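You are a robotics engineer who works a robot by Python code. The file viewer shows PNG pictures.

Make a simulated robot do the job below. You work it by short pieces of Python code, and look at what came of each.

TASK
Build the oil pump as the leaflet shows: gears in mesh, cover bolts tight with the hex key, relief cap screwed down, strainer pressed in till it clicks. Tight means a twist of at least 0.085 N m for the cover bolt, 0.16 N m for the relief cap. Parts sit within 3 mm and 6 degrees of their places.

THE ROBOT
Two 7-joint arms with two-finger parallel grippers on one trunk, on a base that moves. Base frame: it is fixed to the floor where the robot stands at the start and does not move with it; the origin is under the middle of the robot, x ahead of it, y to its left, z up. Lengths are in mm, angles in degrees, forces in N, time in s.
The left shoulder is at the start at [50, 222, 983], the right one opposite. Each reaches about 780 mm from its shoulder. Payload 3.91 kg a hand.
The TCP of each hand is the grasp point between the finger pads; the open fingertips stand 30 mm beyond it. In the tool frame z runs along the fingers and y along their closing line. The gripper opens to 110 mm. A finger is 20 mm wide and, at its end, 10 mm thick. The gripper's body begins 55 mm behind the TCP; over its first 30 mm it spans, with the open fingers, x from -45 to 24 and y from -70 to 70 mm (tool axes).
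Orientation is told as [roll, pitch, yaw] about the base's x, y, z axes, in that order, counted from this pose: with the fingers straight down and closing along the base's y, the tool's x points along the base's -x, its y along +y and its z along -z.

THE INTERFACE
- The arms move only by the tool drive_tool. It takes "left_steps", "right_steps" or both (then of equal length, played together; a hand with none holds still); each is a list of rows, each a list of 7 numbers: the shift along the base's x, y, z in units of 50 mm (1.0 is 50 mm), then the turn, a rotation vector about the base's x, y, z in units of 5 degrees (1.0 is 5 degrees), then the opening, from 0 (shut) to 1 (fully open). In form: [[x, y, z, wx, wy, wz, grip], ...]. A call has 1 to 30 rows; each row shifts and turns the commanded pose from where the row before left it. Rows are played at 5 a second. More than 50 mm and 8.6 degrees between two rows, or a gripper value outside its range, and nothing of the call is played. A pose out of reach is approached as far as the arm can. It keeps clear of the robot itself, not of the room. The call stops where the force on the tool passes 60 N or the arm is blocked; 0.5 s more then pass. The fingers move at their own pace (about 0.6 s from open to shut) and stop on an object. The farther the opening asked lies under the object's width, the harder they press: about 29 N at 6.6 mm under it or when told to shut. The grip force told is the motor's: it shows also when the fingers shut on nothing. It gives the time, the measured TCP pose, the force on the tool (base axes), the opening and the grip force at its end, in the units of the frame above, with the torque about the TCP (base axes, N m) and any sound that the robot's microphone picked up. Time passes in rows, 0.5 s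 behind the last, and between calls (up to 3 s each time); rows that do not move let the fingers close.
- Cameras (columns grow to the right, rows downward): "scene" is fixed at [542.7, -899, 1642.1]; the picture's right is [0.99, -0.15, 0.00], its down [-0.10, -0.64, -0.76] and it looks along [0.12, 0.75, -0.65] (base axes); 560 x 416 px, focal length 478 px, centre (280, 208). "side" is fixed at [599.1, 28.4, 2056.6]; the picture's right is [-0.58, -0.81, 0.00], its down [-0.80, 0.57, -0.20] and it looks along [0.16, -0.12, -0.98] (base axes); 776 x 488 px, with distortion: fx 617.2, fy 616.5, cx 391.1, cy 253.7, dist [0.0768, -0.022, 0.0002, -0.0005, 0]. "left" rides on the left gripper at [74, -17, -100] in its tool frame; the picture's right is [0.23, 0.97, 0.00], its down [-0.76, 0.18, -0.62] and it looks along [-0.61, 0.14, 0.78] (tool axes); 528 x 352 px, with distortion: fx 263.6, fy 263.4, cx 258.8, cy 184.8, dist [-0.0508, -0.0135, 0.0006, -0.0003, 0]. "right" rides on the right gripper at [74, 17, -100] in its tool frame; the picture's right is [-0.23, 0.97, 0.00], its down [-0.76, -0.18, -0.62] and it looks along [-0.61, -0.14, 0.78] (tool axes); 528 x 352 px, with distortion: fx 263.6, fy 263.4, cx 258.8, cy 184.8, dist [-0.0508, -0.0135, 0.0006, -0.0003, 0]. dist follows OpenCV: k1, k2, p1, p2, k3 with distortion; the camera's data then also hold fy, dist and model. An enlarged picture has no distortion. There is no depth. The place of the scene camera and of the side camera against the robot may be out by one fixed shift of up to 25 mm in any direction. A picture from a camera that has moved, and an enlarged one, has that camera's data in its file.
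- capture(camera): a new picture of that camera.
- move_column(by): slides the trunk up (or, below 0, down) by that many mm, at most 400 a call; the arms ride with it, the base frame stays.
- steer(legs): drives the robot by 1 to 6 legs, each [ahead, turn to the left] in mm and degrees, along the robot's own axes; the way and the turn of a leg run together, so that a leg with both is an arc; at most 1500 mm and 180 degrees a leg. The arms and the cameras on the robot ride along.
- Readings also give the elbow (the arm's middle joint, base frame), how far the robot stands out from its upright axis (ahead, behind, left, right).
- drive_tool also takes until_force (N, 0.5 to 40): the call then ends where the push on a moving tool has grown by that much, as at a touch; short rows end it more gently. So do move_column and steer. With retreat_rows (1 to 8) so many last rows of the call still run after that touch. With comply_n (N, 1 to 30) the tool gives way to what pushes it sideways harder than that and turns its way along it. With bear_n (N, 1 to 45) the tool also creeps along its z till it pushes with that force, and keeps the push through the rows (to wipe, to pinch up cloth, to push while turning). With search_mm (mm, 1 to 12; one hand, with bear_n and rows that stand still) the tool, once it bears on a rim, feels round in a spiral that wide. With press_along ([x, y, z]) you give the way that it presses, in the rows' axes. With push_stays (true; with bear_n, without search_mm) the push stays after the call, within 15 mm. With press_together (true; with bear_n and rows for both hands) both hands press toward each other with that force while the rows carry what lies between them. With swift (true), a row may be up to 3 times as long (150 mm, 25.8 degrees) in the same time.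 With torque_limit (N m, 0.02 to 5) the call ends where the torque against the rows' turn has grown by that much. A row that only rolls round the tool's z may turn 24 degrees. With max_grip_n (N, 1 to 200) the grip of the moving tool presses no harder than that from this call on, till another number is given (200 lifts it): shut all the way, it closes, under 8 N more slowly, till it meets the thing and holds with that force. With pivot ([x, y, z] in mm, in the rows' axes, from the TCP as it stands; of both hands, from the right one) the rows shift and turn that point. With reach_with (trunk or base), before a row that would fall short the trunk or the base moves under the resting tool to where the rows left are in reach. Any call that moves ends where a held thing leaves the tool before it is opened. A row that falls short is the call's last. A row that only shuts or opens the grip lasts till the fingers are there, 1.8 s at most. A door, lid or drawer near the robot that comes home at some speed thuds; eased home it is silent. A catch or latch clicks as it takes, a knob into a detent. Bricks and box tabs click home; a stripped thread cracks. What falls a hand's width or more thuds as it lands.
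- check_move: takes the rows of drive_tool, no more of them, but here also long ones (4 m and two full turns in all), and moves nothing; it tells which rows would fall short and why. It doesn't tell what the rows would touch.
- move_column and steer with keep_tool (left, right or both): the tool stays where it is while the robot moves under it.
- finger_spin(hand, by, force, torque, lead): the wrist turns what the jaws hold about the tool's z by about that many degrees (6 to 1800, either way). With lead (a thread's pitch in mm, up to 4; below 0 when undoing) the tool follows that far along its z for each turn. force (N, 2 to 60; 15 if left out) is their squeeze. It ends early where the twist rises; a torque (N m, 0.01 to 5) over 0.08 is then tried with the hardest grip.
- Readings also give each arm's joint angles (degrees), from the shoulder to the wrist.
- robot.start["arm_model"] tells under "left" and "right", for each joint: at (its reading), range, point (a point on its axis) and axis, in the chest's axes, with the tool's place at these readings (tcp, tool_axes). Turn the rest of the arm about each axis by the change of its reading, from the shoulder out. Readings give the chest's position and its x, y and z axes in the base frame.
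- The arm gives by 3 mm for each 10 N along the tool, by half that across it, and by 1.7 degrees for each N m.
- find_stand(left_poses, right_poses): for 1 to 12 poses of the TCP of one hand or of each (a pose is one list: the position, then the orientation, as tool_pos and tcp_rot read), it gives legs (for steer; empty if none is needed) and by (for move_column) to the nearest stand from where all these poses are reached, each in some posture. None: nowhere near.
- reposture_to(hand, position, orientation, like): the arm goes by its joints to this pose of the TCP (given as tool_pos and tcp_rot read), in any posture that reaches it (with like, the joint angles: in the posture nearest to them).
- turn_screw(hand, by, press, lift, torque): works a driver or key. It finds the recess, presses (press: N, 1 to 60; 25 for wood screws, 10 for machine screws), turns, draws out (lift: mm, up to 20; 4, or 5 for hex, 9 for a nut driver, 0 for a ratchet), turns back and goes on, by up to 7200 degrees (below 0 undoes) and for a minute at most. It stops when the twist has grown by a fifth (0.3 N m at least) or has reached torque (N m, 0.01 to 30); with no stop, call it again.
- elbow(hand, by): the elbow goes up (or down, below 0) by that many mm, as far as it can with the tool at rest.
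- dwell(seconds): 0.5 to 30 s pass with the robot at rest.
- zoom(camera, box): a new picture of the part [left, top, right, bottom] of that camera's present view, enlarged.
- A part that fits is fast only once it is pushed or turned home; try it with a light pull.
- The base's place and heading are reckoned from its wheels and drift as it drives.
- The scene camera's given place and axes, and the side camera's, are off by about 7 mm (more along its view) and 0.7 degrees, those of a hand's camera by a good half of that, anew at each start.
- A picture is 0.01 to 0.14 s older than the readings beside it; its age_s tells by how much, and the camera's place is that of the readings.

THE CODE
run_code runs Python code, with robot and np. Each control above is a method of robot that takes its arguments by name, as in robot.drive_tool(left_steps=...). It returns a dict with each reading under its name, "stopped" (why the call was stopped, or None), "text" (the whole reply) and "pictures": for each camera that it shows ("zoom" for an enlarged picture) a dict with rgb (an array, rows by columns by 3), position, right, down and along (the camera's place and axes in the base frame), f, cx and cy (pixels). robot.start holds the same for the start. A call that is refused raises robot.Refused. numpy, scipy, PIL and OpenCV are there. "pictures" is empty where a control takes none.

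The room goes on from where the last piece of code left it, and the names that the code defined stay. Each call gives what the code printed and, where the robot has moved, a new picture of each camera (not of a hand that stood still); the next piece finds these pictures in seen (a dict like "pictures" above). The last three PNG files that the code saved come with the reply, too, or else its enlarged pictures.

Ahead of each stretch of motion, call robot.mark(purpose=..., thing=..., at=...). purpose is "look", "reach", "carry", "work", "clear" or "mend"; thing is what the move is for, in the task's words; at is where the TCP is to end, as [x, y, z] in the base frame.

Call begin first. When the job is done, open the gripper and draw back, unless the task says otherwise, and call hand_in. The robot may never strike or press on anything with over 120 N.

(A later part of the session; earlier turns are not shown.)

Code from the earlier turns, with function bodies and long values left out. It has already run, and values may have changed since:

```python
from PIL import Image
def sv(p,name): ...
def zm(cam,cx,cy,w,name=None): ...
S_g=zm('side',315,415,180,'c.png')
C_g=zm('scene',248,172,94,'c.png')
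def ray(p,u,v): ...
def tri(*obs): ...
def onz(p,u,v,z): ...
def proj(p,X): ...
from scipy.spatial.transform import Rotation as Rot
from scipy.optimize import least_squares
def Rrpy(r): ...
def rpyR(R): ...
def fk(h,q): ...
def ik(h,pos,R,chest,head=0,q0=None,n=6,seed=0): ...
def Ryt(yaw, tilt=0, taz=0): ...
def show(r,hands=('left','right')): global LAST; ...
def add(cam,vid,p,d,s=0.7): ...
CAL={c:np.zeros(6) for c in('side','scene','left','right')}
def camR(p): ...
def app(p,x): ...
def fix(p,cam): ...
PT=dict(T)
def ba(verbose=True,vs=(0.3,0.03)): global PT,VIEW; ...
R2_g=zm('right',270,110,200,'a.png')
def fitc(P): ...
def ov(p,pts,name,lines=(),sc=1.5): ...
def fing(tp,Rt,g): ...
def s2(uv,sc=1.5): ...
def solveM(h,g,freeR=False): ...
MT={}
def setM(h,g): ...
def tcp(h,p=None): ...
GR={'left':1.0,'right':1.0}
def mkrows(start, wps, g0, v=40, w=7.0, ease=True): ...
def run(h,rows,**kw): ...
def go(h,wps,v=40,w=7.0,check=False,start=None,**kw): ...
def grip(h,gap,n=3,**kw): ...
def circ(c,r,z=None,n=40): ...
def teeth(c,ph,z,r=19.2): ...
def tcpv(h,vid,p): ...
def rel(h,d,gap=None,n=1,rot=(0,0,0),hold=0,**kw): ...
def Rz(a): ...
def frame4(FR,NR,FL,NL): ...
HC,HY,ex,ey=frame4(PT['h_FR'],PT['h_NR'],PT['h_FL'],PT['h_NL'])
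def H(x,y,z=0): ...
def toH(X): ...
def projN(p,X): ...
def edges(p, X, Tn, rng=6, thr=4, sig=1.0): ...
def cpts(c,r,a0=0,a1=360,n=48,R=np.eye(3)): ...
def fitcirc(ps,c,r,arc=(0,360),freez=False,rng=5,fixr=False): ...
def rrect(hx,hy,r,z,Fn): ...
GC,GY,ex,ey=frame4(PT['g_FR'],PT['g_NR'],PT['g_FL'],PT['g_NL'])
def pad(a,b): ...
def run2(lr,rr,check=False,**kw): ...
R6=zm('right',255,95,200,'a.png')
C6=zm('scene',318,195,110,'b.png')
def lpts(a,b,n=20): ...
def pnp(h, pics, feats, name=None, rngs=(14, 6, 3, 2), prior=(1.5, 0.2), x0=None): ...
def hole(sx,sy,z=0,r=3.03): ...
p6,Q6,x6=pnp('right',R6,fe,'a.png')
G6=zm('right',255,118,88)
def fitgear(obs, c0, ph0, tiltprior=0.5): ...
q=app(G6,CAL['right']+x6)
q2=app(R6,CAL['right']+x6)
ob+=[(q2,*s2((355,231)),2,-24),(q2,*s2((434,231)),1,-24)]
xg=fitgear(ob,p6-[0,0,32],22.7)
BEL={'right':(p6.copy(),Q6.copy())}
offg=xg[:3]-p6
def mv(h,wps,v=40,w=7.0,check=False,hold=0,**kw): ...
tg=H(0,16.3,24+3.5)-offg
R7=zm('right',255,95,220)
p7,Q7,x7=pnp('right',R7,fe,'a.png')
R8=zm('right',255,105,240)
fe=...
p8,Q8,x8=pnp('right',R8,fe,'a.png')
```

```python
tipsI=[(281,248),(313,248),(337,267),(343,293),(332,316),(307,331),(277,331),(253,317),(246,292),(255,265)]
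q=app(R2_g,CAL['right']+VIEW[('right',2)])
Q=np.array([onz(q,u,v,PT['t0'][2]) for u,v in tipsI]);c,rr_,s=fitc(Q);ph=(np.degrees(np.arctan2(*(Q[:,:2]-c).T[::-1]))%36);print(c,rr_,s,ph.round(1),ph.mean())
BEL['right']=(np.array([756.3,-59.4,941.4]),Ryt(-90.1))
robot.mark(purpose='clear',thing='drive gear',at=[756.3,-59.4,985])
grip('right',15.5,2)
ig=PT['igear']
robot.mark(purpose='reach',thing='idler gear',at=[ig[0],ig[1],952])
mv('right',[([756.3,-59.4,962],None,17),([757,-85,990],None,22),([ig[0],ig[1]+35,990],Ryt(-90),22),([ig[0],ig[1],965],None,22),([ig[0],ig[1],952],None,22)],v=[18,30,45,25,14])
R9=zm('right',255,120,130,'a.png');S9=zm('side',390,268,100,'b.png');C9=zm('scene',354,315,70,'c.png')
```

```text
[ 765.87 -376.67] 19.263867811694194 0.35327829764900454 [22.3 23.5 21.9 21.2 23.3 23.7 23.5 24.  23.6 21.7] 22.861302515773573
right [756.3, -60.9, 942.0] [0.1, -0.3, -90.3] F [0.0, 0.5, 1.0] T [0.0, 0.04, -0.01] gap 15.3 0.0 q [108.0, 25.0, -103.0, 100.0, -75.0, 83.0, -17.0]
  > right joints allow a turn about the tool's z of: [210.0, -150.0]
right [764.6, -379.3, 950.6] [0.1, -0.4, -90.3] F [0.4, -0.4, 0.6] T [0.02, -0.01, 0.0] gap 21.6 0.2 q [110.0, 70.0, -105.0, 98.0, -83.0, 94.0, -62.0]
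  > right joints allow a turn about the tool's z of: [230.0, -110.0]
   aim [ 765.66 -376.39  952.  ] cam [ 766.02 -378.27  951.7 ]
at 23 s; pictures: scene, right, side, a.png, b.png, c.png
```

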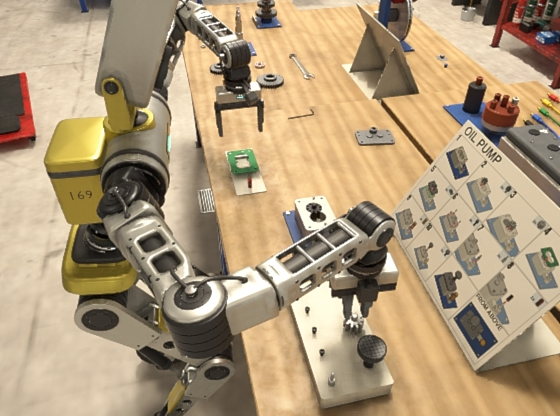

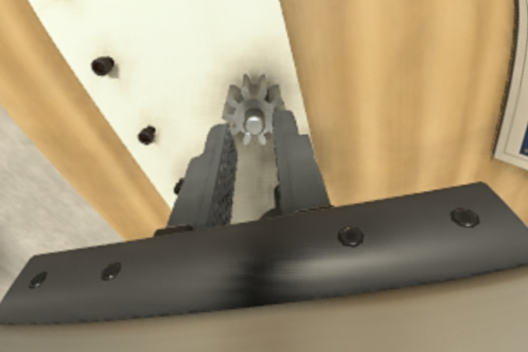

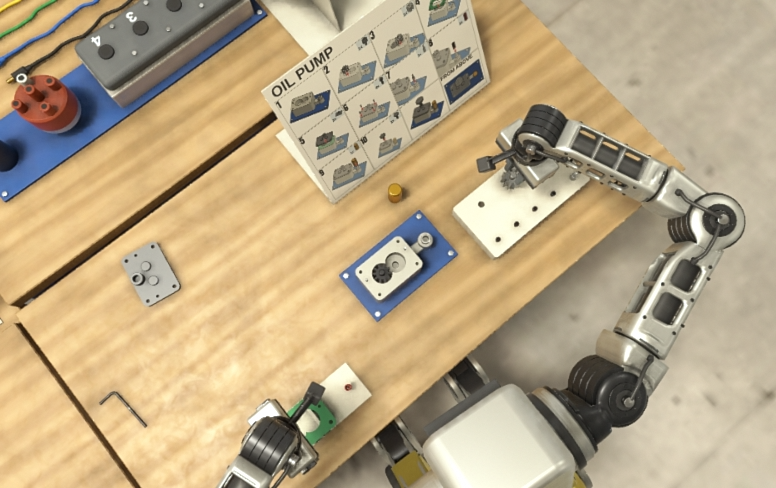

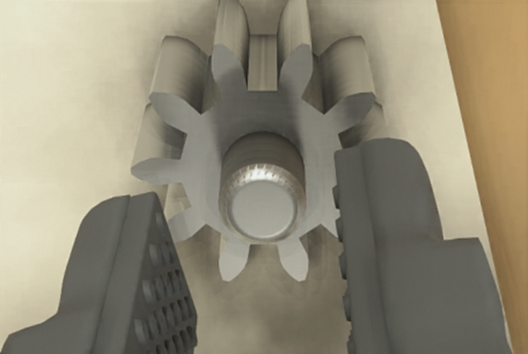

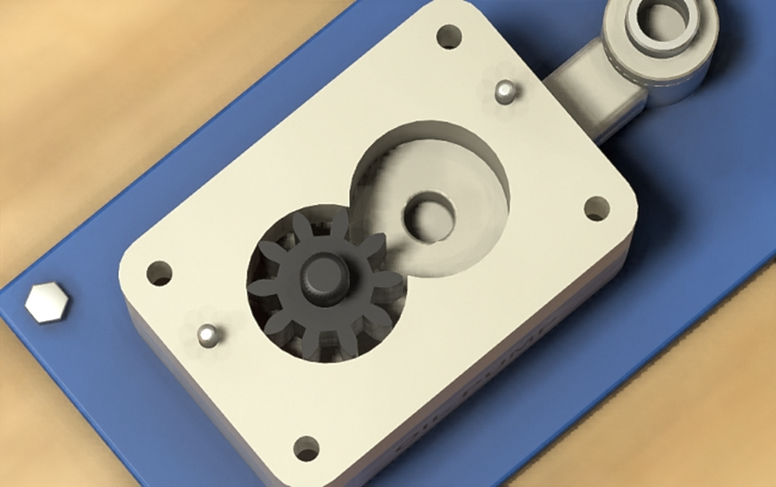

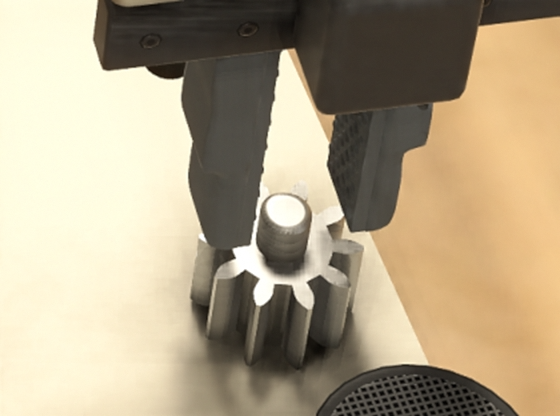

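```python
q=fix(R9,'right');pc,Rc=tcp('right',R9)
ob=[(q,*uv,k,0) for uv,k in[((219,44),2),((305,44),1),((150,97),3),((375,96),0),((132,170),4),((224,280),6),((302,280),7)]]+[(q,164,39,3,-24),(q,362,39,0,-24),(q,264,206.5,'s',12)]
xi=fitgear(ob,ig-[0,0,12],22.7,.2);d=xi[:3]-pc;print('idler from tcp',d)
q=fix(S9,'side')
xd=fitgear([(q,*uv,k,0) for uv,k in[((386,234),-3),((346,206),-2),((297,210),-1),((259,242),0),((248,288),1),((266,333),2),((306,359),3),((355,356),4),((402,281),-4)]]+[(q,323,275,'s',12)],H(0,16.3,-1),22.6,.1);print(toH(xd[:3]))
```

```text
gear [ 765.92 -378.09  901.82   22.44   -0.15    0.18] res [-0.6  0.4  1.   0.6  1.2 -2.  -1.3 -0.7 -0.3  0.9  1.9  0.  -0.6  0.   0.5 -0.8 -0.1 -0.5 -1.4  1.9 -0.7  0.9]
idler from tcp [ -0.1    0.18 -49.88]
gear [756.45 -59.27 906.91  22.09  -0.01  -0.  ] res [ 0.2 -0.  -0.6  2.3 -0.   1.3  0.4 -0.3 -1.   0.  -1.5 -0.2 -0.5 -0.3 -0.8 -0.3  2.  -2.5  1.7  0.1 -0.1 -0. ]
[ 0.58 16.25 -3.46]
at 23 s; pictures: none, as the robot has not moved
```

```python
p0=BEL['right'][0];pg=p0+[d[0],d[1],d[2]+32.9]
robot.mark(purpose='reach',thing='idler gear',at=list(pg))
mv('right',[(pg,None,18)],v=10)
grip('right',0,3)
offi=np.array([0,0,-32.9]);tg=H(0,-16.3)-offi
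robot.mark(purpose='carry',thing='idler gear',at=[tg[0],tg[1],tg[2]+24+16])
mv('right',[(pg+[0,0,25],None,None),(pg+[0,12,58],None,None),(pg+[0,50,72],Ryt(-87),None),([tg[0],tg[1]-30,1007],Ryt(-71.6),None),([tg[0],tg[1],1000],None,None),([tg[0],tg[1],tg[2]+24+14],None,None)],v=[14,25,35,45,25,14])
R10=zm('right',255,85,230,'a.png');G10=zm('right',255,112,100)
Image.fromarray(np.asarray(G10['rgb'])).resize((1056,708),Image.BICUBIC).save('b.png')
```

```text
right [765.4, -378.0, 934.8] [0.1, -0.4, -90.3] F [0.1, -0.4, 1.8] T [0.0, 0.02, 0.02] gap 18.9 0.1 q [111.0, 70.0, -108.0, 98.0, -83.0, 91.0, -62.0]
  > right joints allow a turn about the tool's z of: [230.0, -110.0]
   aim [ 765.56 -376.22  935.02] cam [ 766.44 -376.26  935.3 ]
right [765.6, -377.8, 935.1] [0.1, -0.4, -90.3] F [0.3, -0.3, 3.4] T [0.02, 0.05, -0.02] gap 10.8 28.9 q [111.0, 70.0, -108.0, 98.0, -83.0, 91.0, -62.0]
  > right joints allow a turn about the tool's z of: [230.0, -110.0]
right [759.5, -93.3, 979.7] [0.1, -0.2, -71.9] F [0.1, 1.1, -1.9] T [0.0, -0.01, 0.02] gap 10.8 29.1 q [111.0, 30.0, -100.0, 101.0, -72.0, 88.0, -40.0]
  > right joints allow a turn about the tool's z of: [230.0, -130.0]
   aim [758.42 -91.77 981.26] cam [759.49 -92.26 980.68]
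at 28 s; pictures: scene, right, side, a.png, b.png
```

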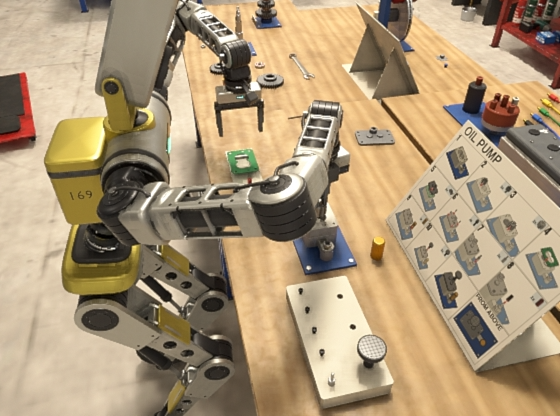

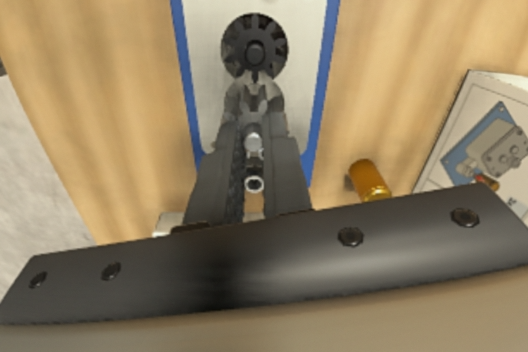

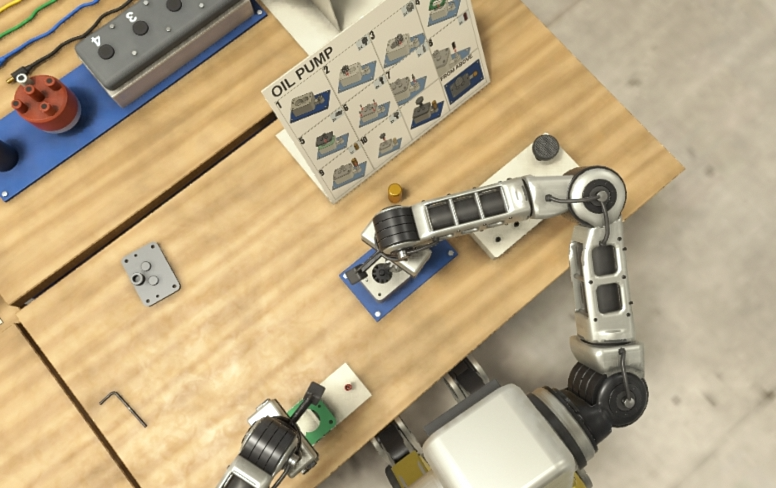

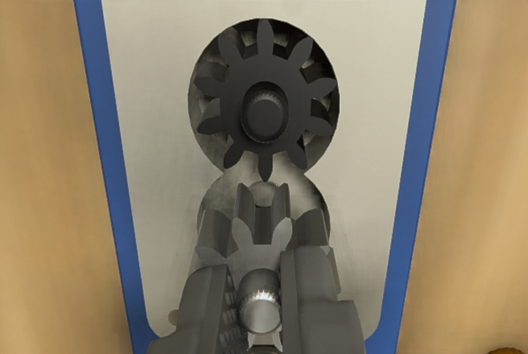

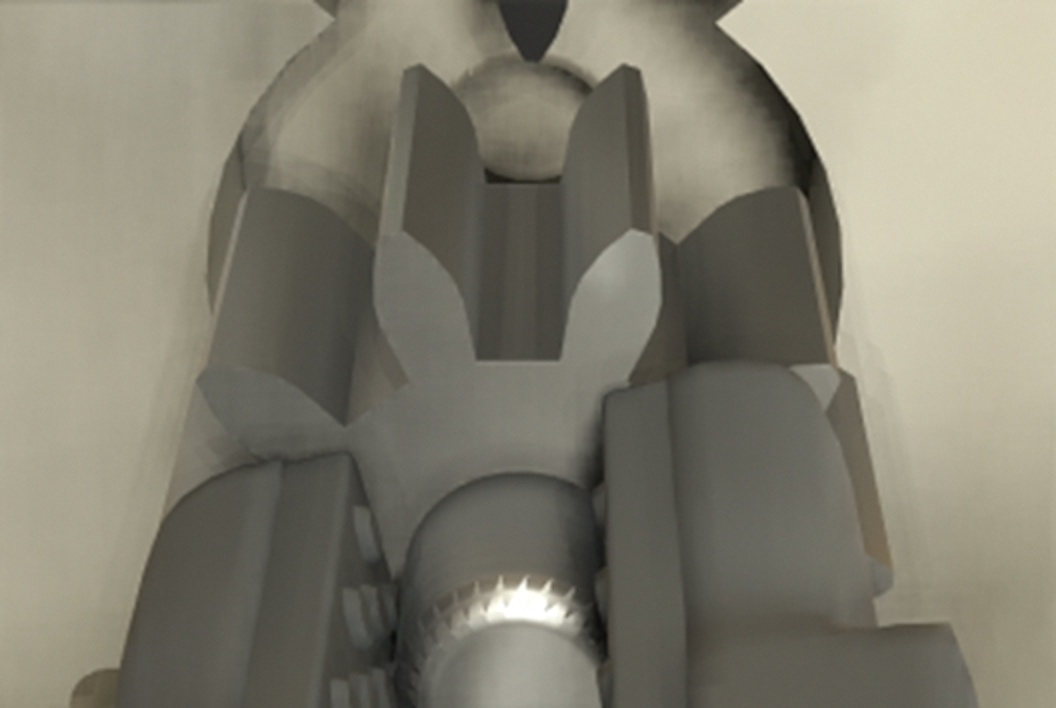

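```python
fe=[cpts(H(0,16.3),19.6,-50,230),cpts(H(0,-16.3),19.6,15,55,12),cpts(H(0,-16.3),19.6,125,165,12),lpts(H(38,-45),H(38,35),30),lpts(H(-38,-45),H(-38,35),30)]
p10,Q10,x10=pnp('right',R10,fe,'a.png')
q=app(G10,CAL['right']+x10)
ob=[(q,*s2(uv,2),k,dz) for uv,k,dz in[((391,235),2,0),((643,233),1,0),((201,376),3,0),((837,373),0,0),((891,579),-1,0),((412,67),2,-24),((633,66),1,-24),((249,191),3,-24),((802,190),0,-24)]]
xi=fitgear(ob,p10-[0,0,32],41);print('idler in housing',toH(xi[:3]),'in hand',xi[:3]-p10)
q=app(R10,CAL['right']+x10)
xd=fitgear([(q,*uv,k,0) for uv,k in[((265,180),-3),((304,167),-2),((332,130),-1),((334,83),0),((309,38),1),((265,20),2),((221,38),3),((195,82),4),((198,129),5),((226,167),6)]],H(0,16.3,-1),22.6,.1);print(toH(xd[:3]))
```

```text
pnp [-0.46 -1.13  0.39  0.06 -0.05 -0.08] med 0.02 inl 130 / 130
   tcp [758.86 -91.58 979.6 ] [ -0.14  -0.07 -71.59]
gear [758.63 -92.4  946.66  41.29   0.35  -0.21] res [ 0.4 -0.  -0.7  0.6  0.7 -0.8 -1.  -0.1  1.1  0.1  0.8 -0.8 -0.4 -0.6 -1.2  1.   0.3  0.7  0.7 -0.4]
idler in housing [  0.15 -16.94  36.3 ] in hand [ -0.23  -0.81 -32.94]
gear [756.31 -60.02 904.12  22.77  -0.     0.  ] res [ 0.1 -0.3  0.6 -0.2 -0.6  0.7  0.6 -1.1  0.7  0.6 -0.2  0.9 -1.1 -0.   0.1 -1.   0.4  0.9 -0.6 -0.7 -0.   0. ]
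[ 0.38 15.52 -6.25]
at 28 s; pictures: a.png
```

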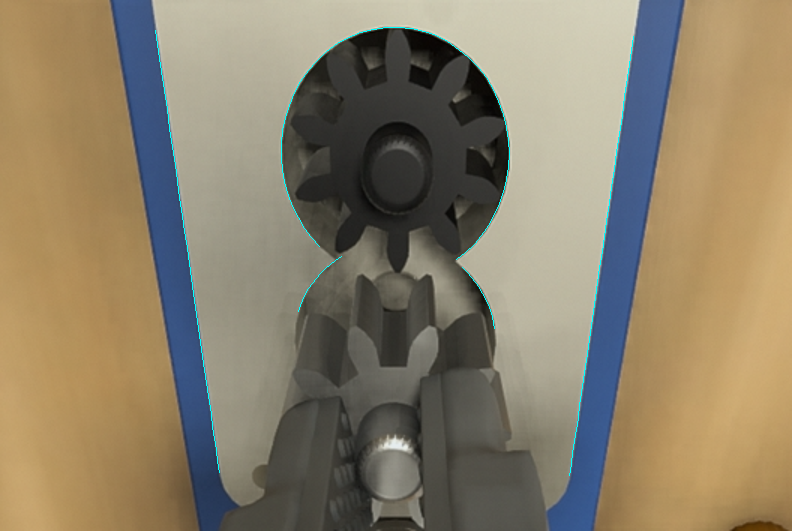

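```python
offi=np.array([-0.2,-0.6,-32.9])
dd=Rz(HY)@np.array([-0.15,0.5,0])
robot.mark(purpose='carry',thing='idler gear',at=list(H(0,-16.3,-1.5)-offi))
rows=[[dd[0]/50,dd[1]/50,-4/50,0,0,0,0]]+[[0,0,-4.35/50,0,0,0,0]]*8
r=run('right',rows,until_force=5)
R11=zm('right',255,100,260)
fe=[cpts(H(0,16.3),19.6,-40,220),lpts(H(38,-30),H(38,35),30),lpts(H(-38,-30),H(-38,35),30)]
p11,Q11,x11=pnp('right',R11,fe,'a.png');print('gear now',toH(p11+offi))
```

```text
right [759.2, -94.5, 942.0] [0.1, -0.3, -71.8] F [-0.1, -0.5, -2.0] T [0.0, 0.01, 0.03] gap 10.8 28.7 q [107.0, 30.0, -102.0, 102.0, -76.0, 84.0, -39.0]
  > right joints allow a turn about the tool's z of: [230.0, -130.0]
pnp [-0.6   1.67 -0.97  0.03 -0.05 -0.04] med 0.02 inl 108 / 108
   tcp [758.74 -91.48 942.88] [ -0.2   -0.02 -71.57]
gear now [  0.09 -16.62  -0.39]
at 30 s; pictures: scene, right, side, a.png
```

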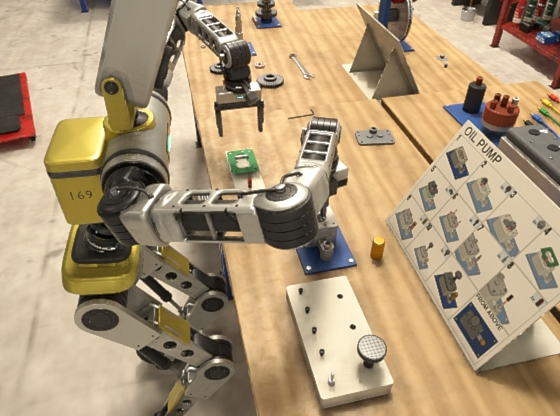

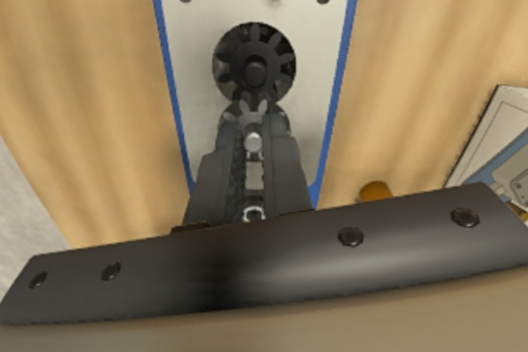

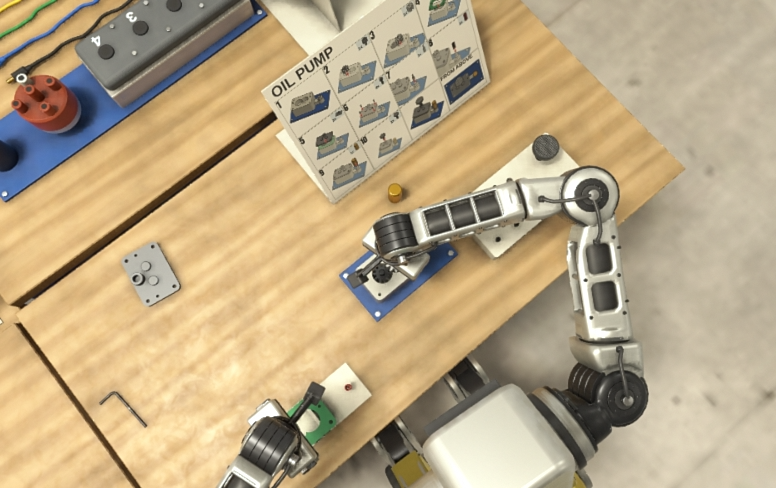

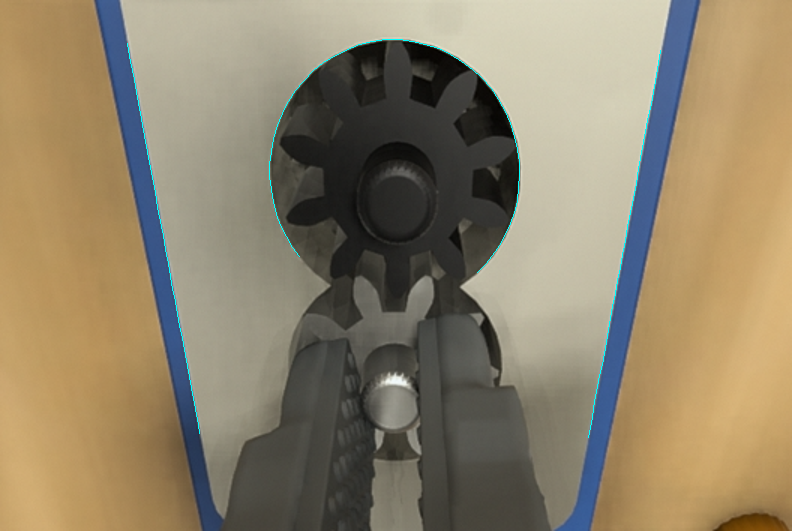

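```python
def G(x,y,z=0): return GC+Rz(GY)@np.array([x,y,z],float)
def toG(X): return Rz(-GY)@(np.array(X)-GC)
Sg,Cg=fix(S_g,'side'),fix(C_g,'scene')
for nm,c,r,arc in[('FR',G(28,-46),3.3,(0,360)),('NL',G(-28,46),3.3,(0,360)),('pinR',G(8,-47),2.6,(0,360)),('pinL',G(8,47),2.6,(0,360)),('pL',G(0,16.3),19.7,(-45,235))]:
    x,e,n=fitcirc([Sg,Cg],c,r,arc,True);print(nm,toG(x[:3]),x[3].round(2),round(e,2),n)
L12=zm('left',268,85,240)
def gfe(F,rh=3.4,rp=2.6,hx=38,hy=56): 
    return [cpts(F(28*sx,46*sy),rh,n=20) for sx in(1,-1) for sy in(1,-1)]+[cpts(F(7.8,47*s),rp,n=16) for s in(1,-1)]+[lpts(F(hx*s,-44),F(hx*s,44),24) for s in(1,-1)]+[lpts(F(-26,hy*s),F(26,hy*s),16) for s in(1,-1)]
p12,Q12,x12=pnp('left',L12,gfe(G),'a.png',rngs=(20,8,4,2))
ov(Cg,[G(0,0)],'b.png',[f[0] for f in gfe(G)],sc=2)
print(toG(PT['gpl1']),toG(PT['gpl2']),toG(PT['spring']))
```

```text
FR [ 28.01 -46.05   0.3 ] 3.65 0.23 98
NL [-27.94  46.2    0.22] 3.78 0.18 77
pinR [  7.98 -46.92   0.23] 2.83 0.25 92
pinL [ 8.16 47.49 -1.17] 2.9 0.01 77
pL [-0.02 16.29  0.37] 20.44 0.25 92
pnp [-3.15  0.3   1.65 -0.4  -0.01 -0.1 ] med 0.26 inl 163 / 183
   tcp [613.25 225.48 985.19] [ 0.3  -0.34 94.41]
[  39.36 -135.08  -11.94] [ -39.55 -134.99  -11.86] [  -0.27 -110.74   16.79]
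at 30 s; pictures: a.png, b.png
```

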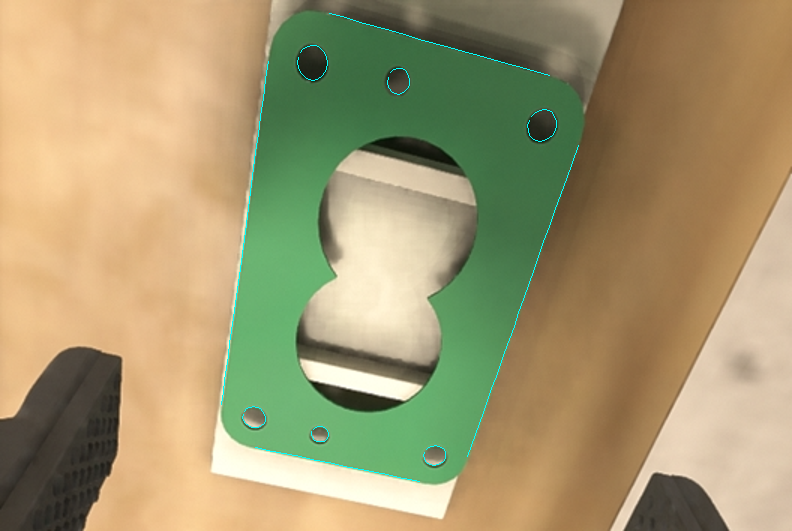

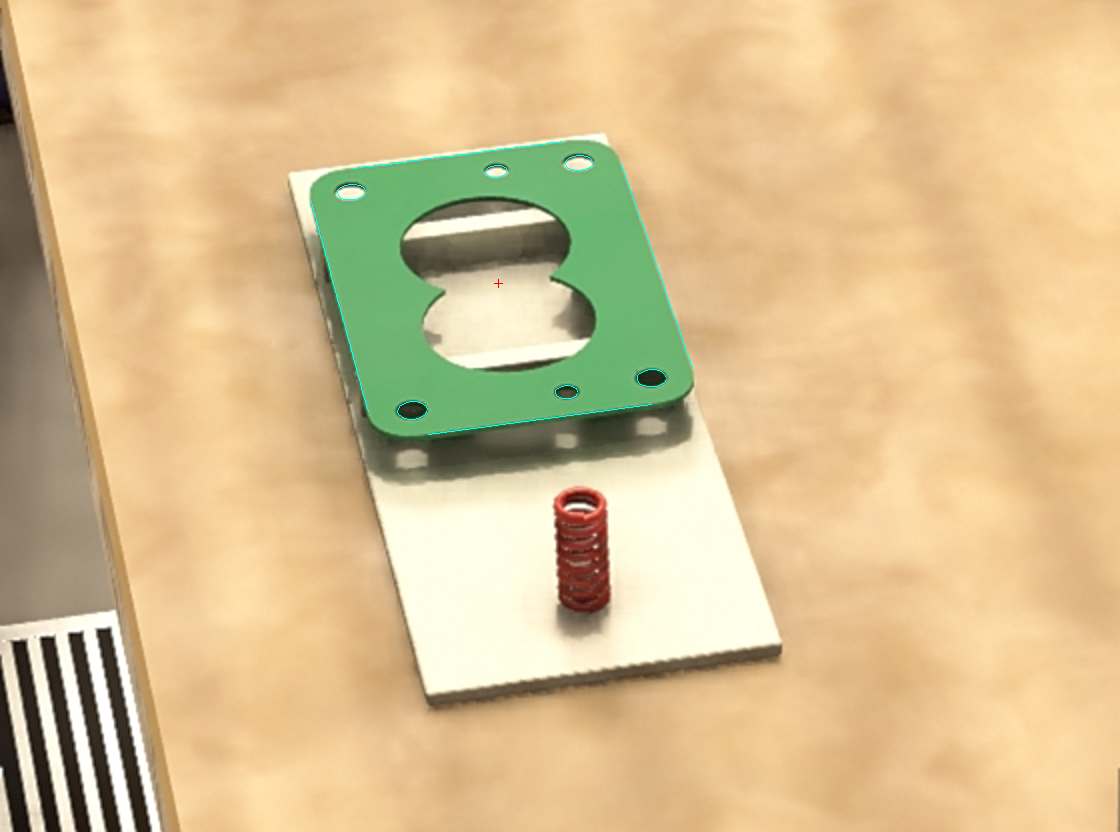

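```python
GC=GC+np.array([0,0,0.25])
BEL['right']=(np.array([758.7,-91.4,942.3]),Ryt(-71.6));BEL['left']=(np.array([613.2,225.2,985.4]),Ryt(94.45))
robot.mark(purpose='clear',thing='idler gear',at=[758.7,-91.4,990])
grip('right',15.5,2)
def mv2(lw,rw,lv=40,rv=40,check=False,w=7.0,**kw):
    lr=mkrows(BEL['left'],lw,GR['left'],lv,w);rr=mkrows(BEL['right'],rw,GR['right'],rv,w)
    r=run2(lr,rr,check=check,**kw)
    if check: return
    for h,wps in(('left',lw),('right',rw)):
        Rl=[x[1] for x in wps if x[1] is not None]
        BEL[h]=(np.array(wps[-1][0],float),Rl[-1] if Rl else BEL[h][1]);print('   aim',BEL[h][0],'cam',tcp(h)[0])
    return r
b4=PT['b4'];print(b4,PT['b3'],PT['plunger'])
robot.mark(purpose='reach',thing='gasket',at=[GC[0],GC[1],906])
mv2([([GC[0],GC[1],906],Ryt(GY+90),88)],[([758.7,-91.4,963],None,17),([755,-120,990],None,18),([b4[0]+5,b4[1]+35,985],Ryt(-90),18),([b4[0],b4[1],960],None,18),([b4[0],b4[1],935],None,18)],lv=14,rv=[18,30,45,25,14])
L13=zm('left',262,130,330);S13=zm('side',390,268,100,'b.png');C13=zm('scene',243,152,80)
p13,Q13,x13=pnp('left',L13,gfe(G,3.7,2.85),'a.png',rngs=(14,8,4,2))
ov(fix(C13,'scene'),[],'c.png',fing(p13,Q13,89)+[f[0] for f in gfe(G,3.7,2.85)],sc=2)
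```

```text
right [759.1, -94.5, 942.2] [0.1, -0.3, -71.9] F [0.0, -0.5, 1.1] T [-0.02, 0.0, -0.01] gap 15.0 0.1 q [107.0, 30.0, -102.0, 102.0, -76.0, 84.0, -39.0]
  > right joints allow a turn about the tool's z of: [230.0, -130.0]
[ 694.36 -425.54  892.23] [ 690.5  -377.86  892.24] [ 698.47 -481.59  909.3 ]
left [614.1, 222.2, 906.9] [-0.5, -0.2, 94.2] F [-1.2, 0.7, -0.4] T [-0.01, -0.01, 0.0] gap 88.5 0.0 q [125.0, 64.0, -124.0, 142.0, -83.0, 78.0, -14.0]
right [694.7, -427.0, 934.4] [0.0, -0.1, -90.1] F [-0.1, 0.4, -0.2] T [0.01, -0.03, -0.03] gap 18.2 0.1 q [111.0, 86.0, -104.0, 109.0, -87.0, 96.0, -68.0]
  > left joints allow a turn about the tool's z of: [160.0, -180.0]
  > right joints allow a turn about the tool's z of: [240.0, -100.0]
   aim [613.2  224.58 906.  ] cam [611.87 223.66 904.96]
   aim [ 694.36 -425.54  935.  ] cam [ 693.99 -424.96  933.59]
pnp [-0.33  0.83 -0.96 -0.01 -0.52 -0.35] med 0.24 inl 157 / 176
   tcp [613.29 224.18 906.23] [-0.47 -0.21 94.27]
at 34 s; pictures: scene, right, left, side, b.png, a.png, c.png
```

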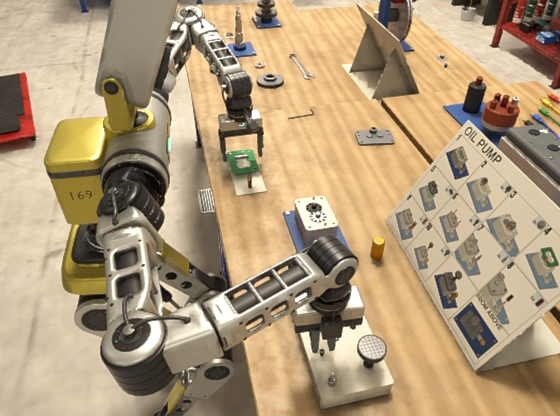

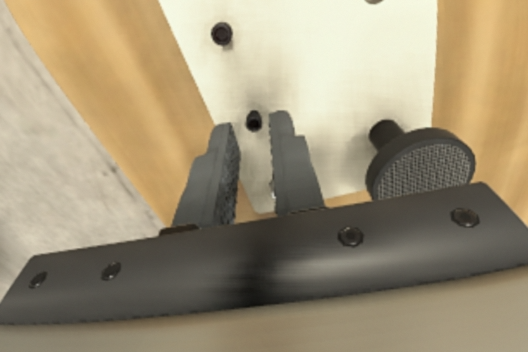

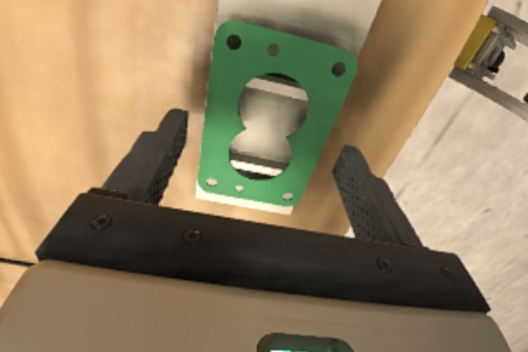

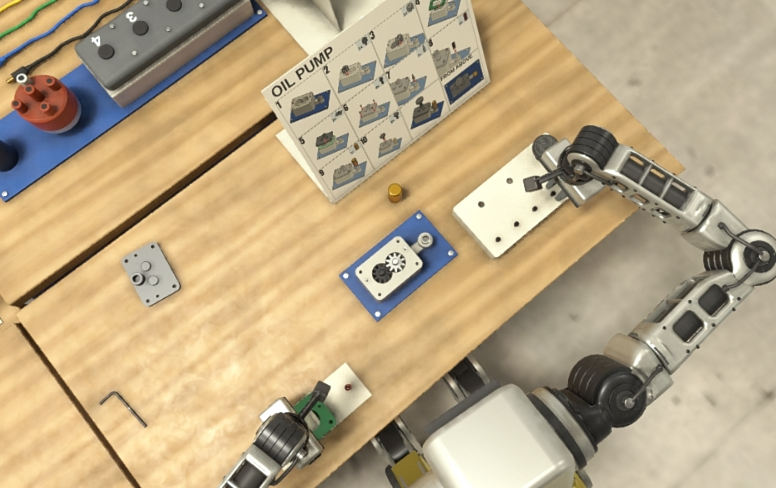

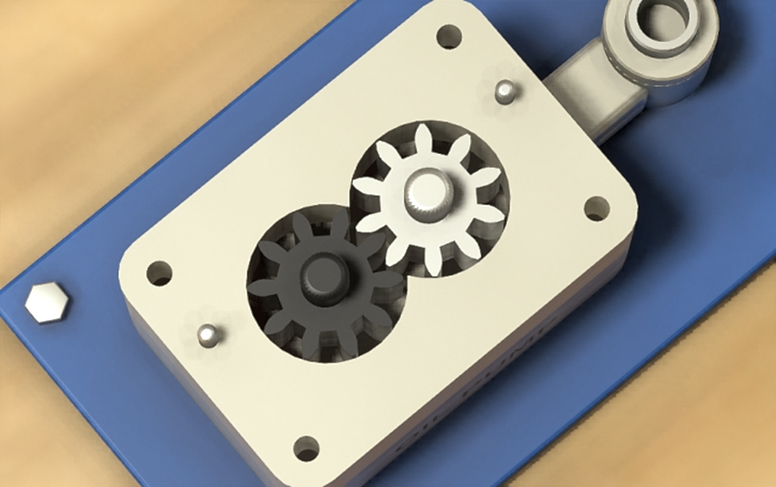

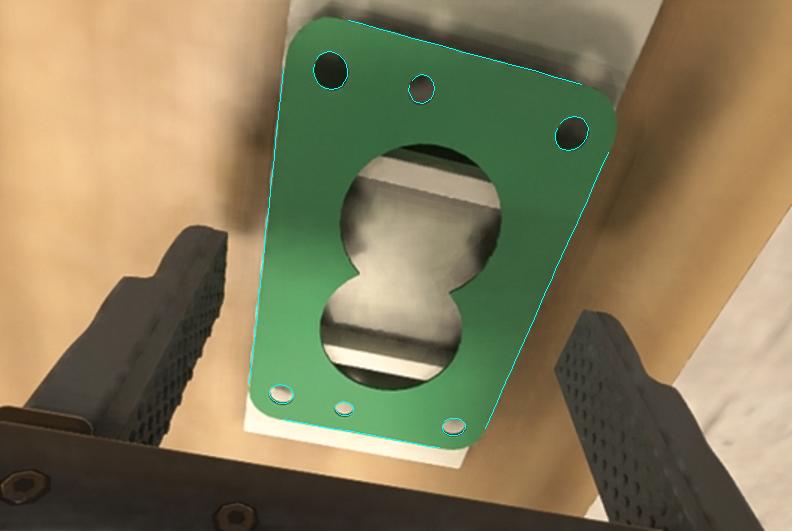

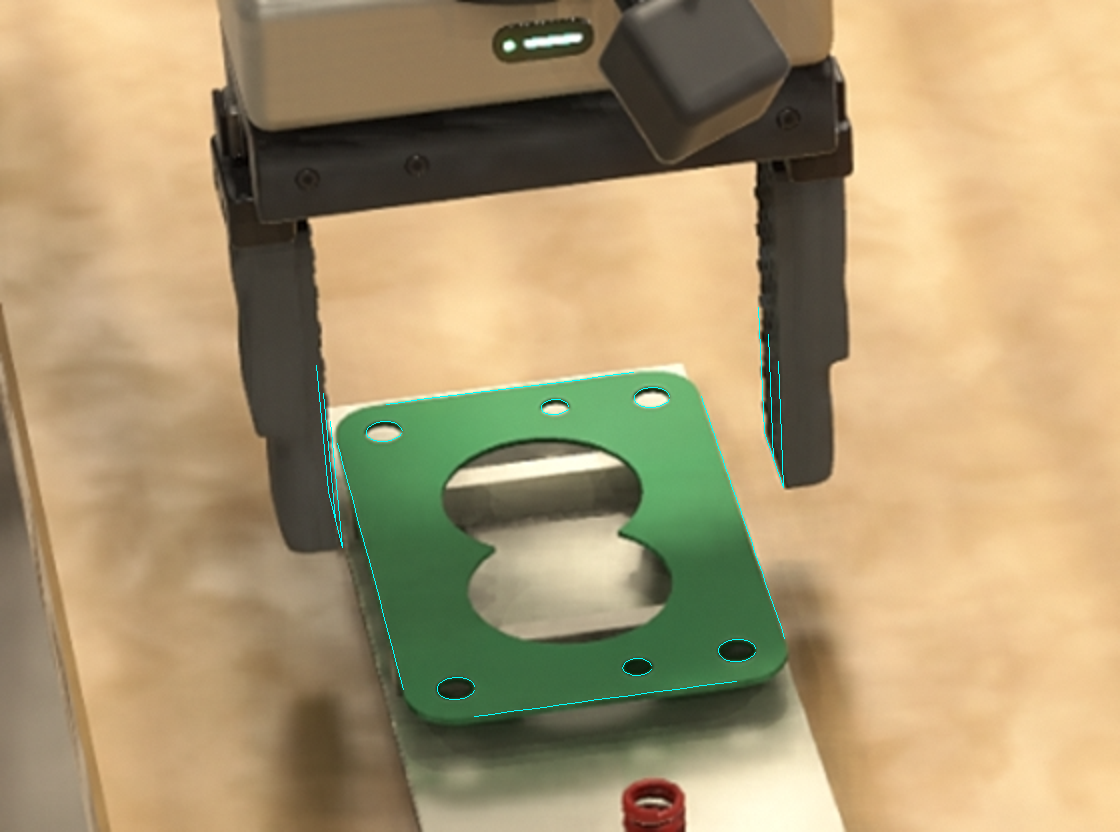

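```python
BEL['left']=(np.array([613.25,224.3,906.1]),Ryt(94.35))
robot.mark(purpose='reach',thing='gasket',at=[GC[0],GC[1],GC[2]+27])
mv('left',[(GC+[0,0,27],Ryt(GY+90),82)],v=8)
grip('left',0,5,max_grip_n=8)
L14=zm('left',262,135,330);C14=zm('scene',243,158,80)
p14,Q14,x14=pnp('left',L14,gfe(G,3.7,2.85),'a.png',rngs=(14,8,4,2))
ov(fix(C14,'scene'),[],'c.png',fing(p14,Q14,76.5)+[f[0] for f in gfe(G,3.7,2.85)],sc=2)
```

```text
left [613.8, 223.8, 891.5] [-0.2, -0.2, 94.8] F [0.0, 0.4, 0.2] T [0.0, 0.02, -0.01] gap 81.4 0.0 q [122.0, 65.0, -124.0, 142.0, -86.0, 77.0, -12.0]
  > left joints allow a turn about the tool's z of: [160.0, -180.0]
   aim [613.2  224.58 891.09] cam [610.13 223.68 891.79]
left [613.8, 223.9, 891.5] [-0.2, -0.2, 94.8] F [0.0, 0.4, 0.3] T [0.0, 0.02, 0.02] gap 75.4 7.4 q [122.0, 65.0, -124.0, 142.0, -86.0, 77.0, -12.0]
  > left joints allow a turn about the tool's z of: [160.0, -180.0]
pnp [-6.62  8.39  5.43  3.91  1.05  0.92] med 0.34 inl 117 / 140
   tcp [613.22 227.54 888.02] [ 0.58  4.05 94.78]
at 37 s; pictures: scene, left, side, a.png, c.png
```

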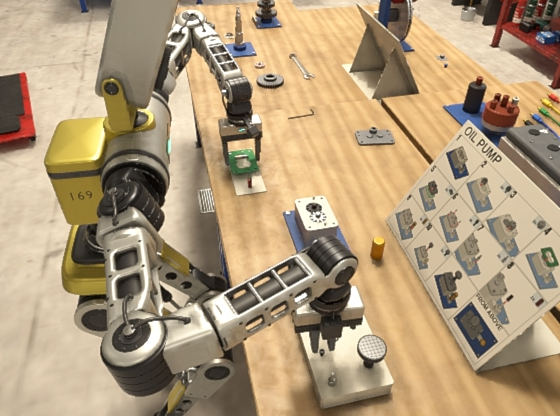

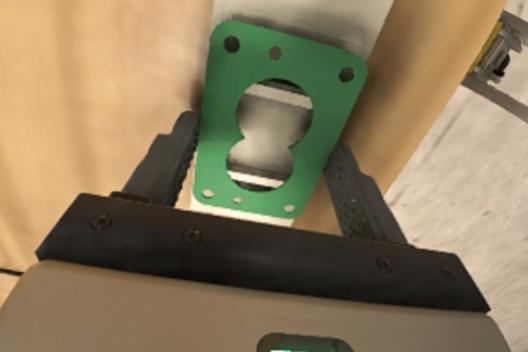

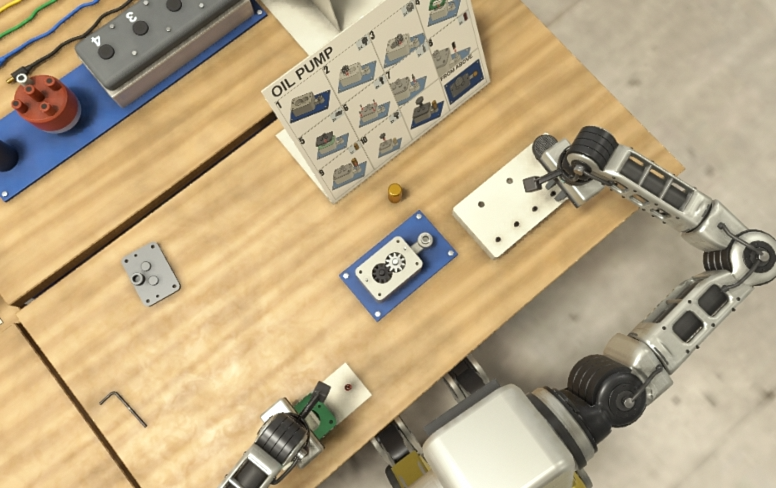

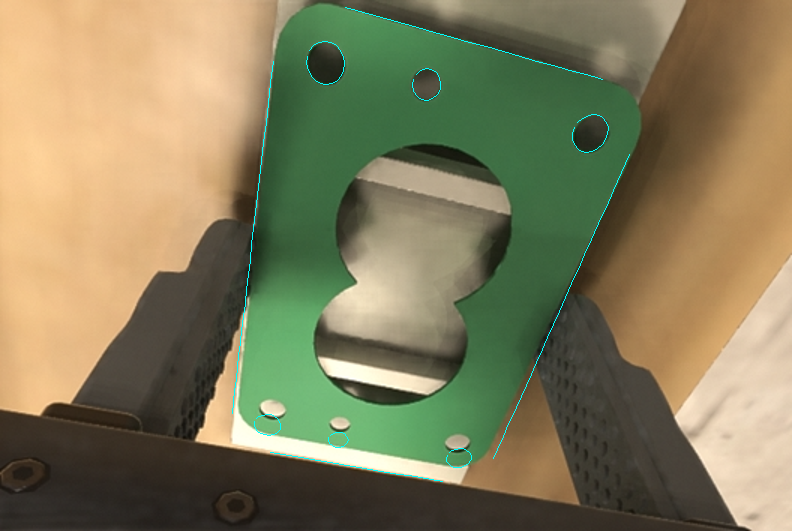

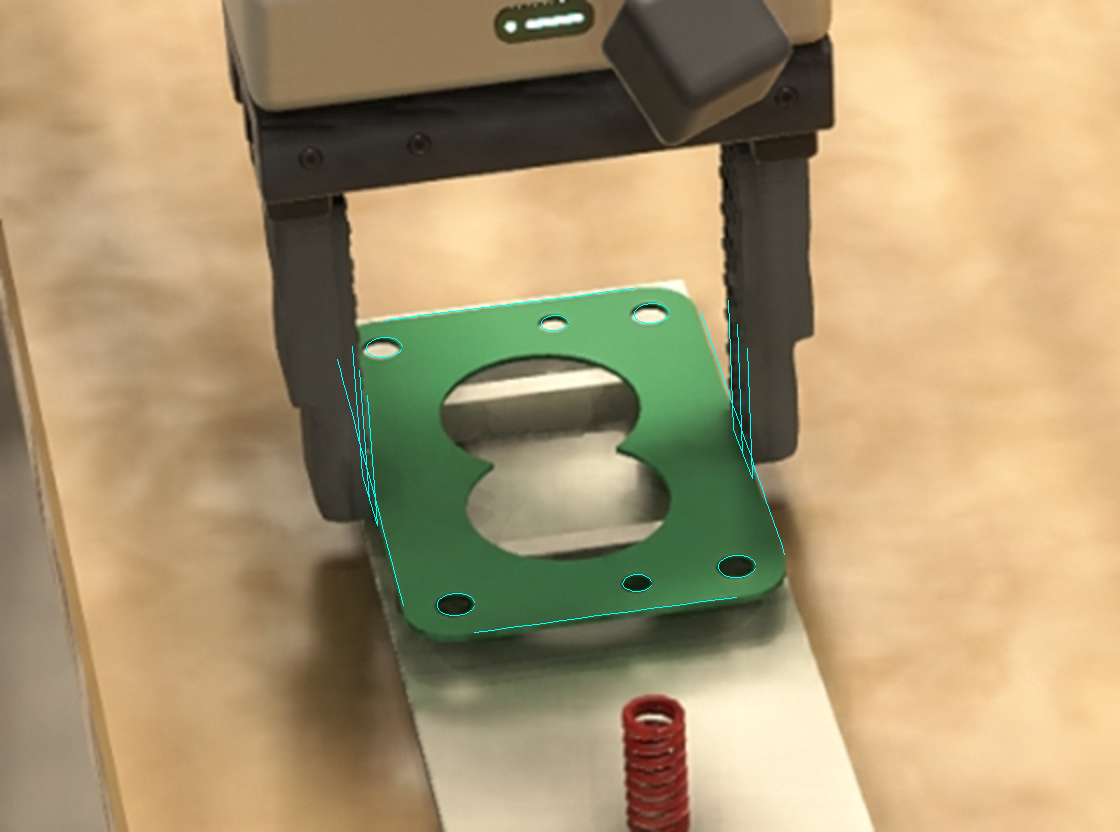

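```python
def campose(h,pic,p,R):
    q=dict(pic);Rc=R@MT[h][1];q['position']=np.array(p)+R@MT[h][0];q['right'],q['down'],q['along']=Rc.T;return q
def pnp2(h,pics,feats,name=None,rngs=(6,3,2),prior=(1.0,0.2),init=None):
    if isinstance(pics,dict): pics=[pics]
    p0,R0_=init or BEL[h]
    X=np.vstack([f[0] for f in feats]);Tn=np.vstack([f[1] for f in feats]);x=np.zeros(6)
    def pose(y): return p0+y[:3],Rot.from_rotvec(np.radians(y[3:])).as_matrix()@R0_
    for rg in rngs:
        E=[edges(campose(h,p,*pose(x)),X,Tn,rg) for p in pics]
        def F(y):
            return np.r_[np.concatenate([((projN(campose(h,p,*pose(y)),X)-e)*n).sum(1)[ok] for p,(e,n,ok) in zip(pics,E)])*.6,y[:3]/prior[0],y[3:]/prior[1]]
        s=least_squares(F,x+1e-3,loss='cauchy',f_scale=max(.5,rg/6));x=s.x
    res=s.fun[:-6]/.6;p,R=pose(x)
    print('pnp',x,'med',np.median(np.abs(res)).round(2),'inl',int((np.abs(res)<1).sum()),'/',len(X)*len(pics),'tcp',p,rpyR(R))
    if name: ov(campose(h,pics[0],p,R),[],name,[f[0] for f in feats])
    return p,R
p14,Q14=pnp2('left',L14,gfe(G,3.7,2.85),'a.png',prior=(2,1))
ov(fix(C14,'scene'),[],'c.png',fing(p14,Q14,76.5)+[f[0] for f in gfe(G,3.7,2.85)],sc=2)
print('gasket in tool',Q14.T@(GC-p14))
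```

```text
pnp [-0.03  1.07  0.43  0.24 -0.06  0.15] med 0.21 inl 157 / 192 tcp [613.17 225.65 891.52] [-0.08 -0.24 94.62]
gasket in tool [ 1.18  0.09 27.43]
at 37 s; pictures: a.png, c.png
```

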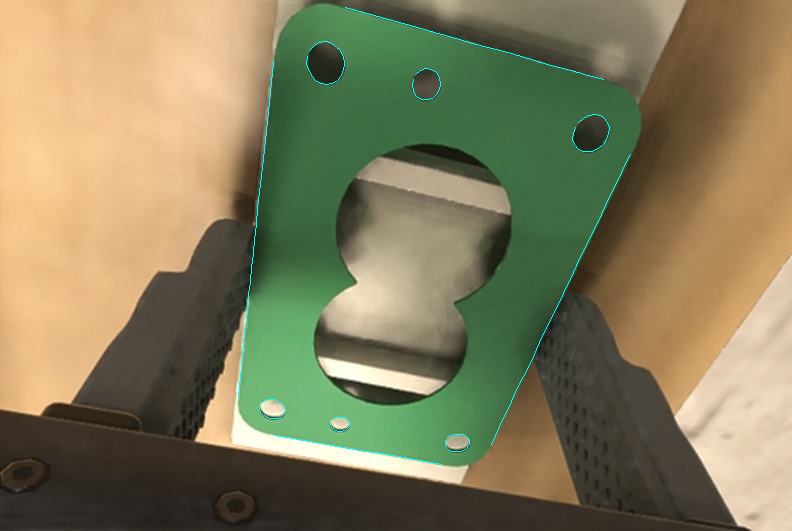

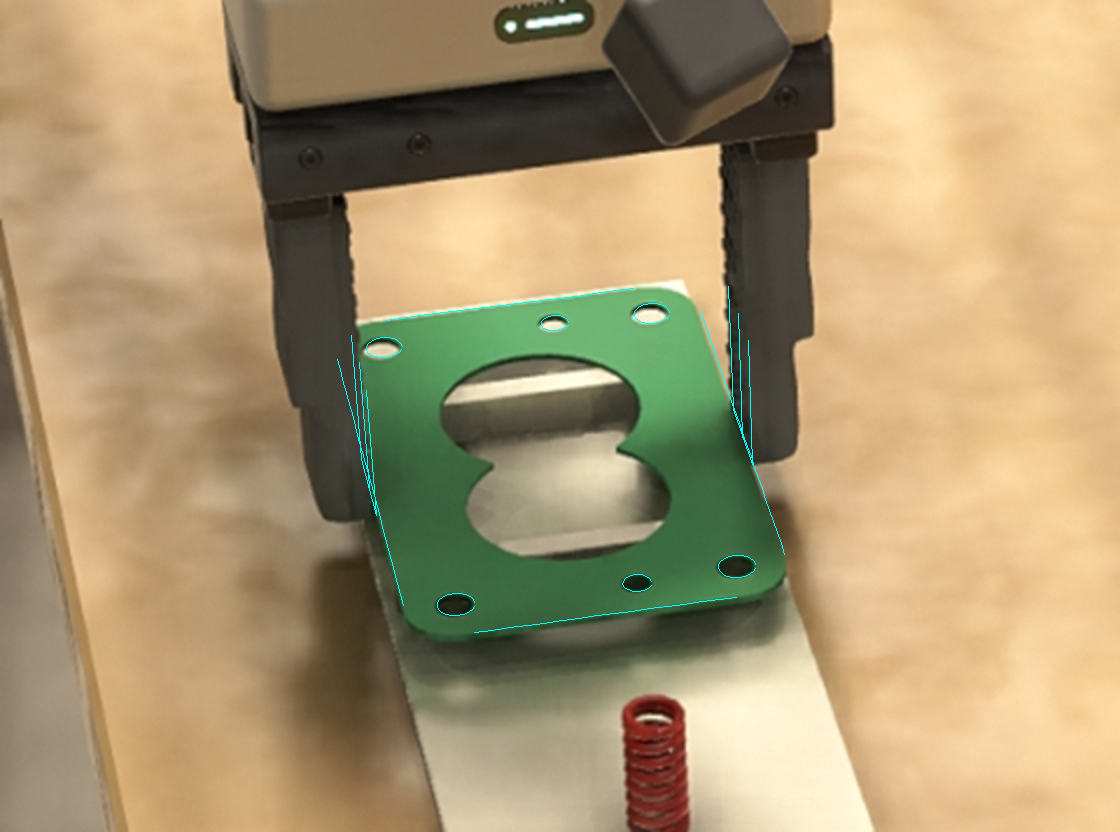

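```python
BEL['left']=(np.array([613.2,225.2,891.4]),Ryt(94.55))
offk=np.array([0.0,-0.7,-27.4]);tg=H(0,0,18)-offk
p0=BEL['left'][0]
robot.mark(purpose='carry',thing='gasket',at=list(tg))
wp=[(p0+[0,0,22],None,None),(p0+[12,-15,62],None,None),(p0+[35,-60,85],None,None),(tg+[-12,35,22],None,None),(tg+[0,0,10],Ryt(94.55),None),(tg,None,None)]
mv('left',wp,v=[12,25,35,40,20,10],check=True)
mv('left',wp,v=[12,25,35,40,20,10])
L15=zm('left',262,135,400,'a.png');C15=zm('scene',318,205,94,'b.png');S15=zm('side',398,262,130,'c.png')
```

```text
16 every row is in reach
left [758.5, -76.1, 955.4] [-0.2, -0.2, 94.8] F [-0.2, 0.1, 0.1] T [-0.01, 0.01, 0.03] gap 75.4 7.5 q [113.0, -3.0, -107.0, 77.0, -64.0, 79.0, -12.0]
  > left joints allow a turn about the tool's z of: [160.0, -200.0]
   aim [757.15 -74.82 955.76] cam [756.33 -75.15 955.99]
at 40 s; pictures: scene, left, side, a.png, b.png, c.png
```

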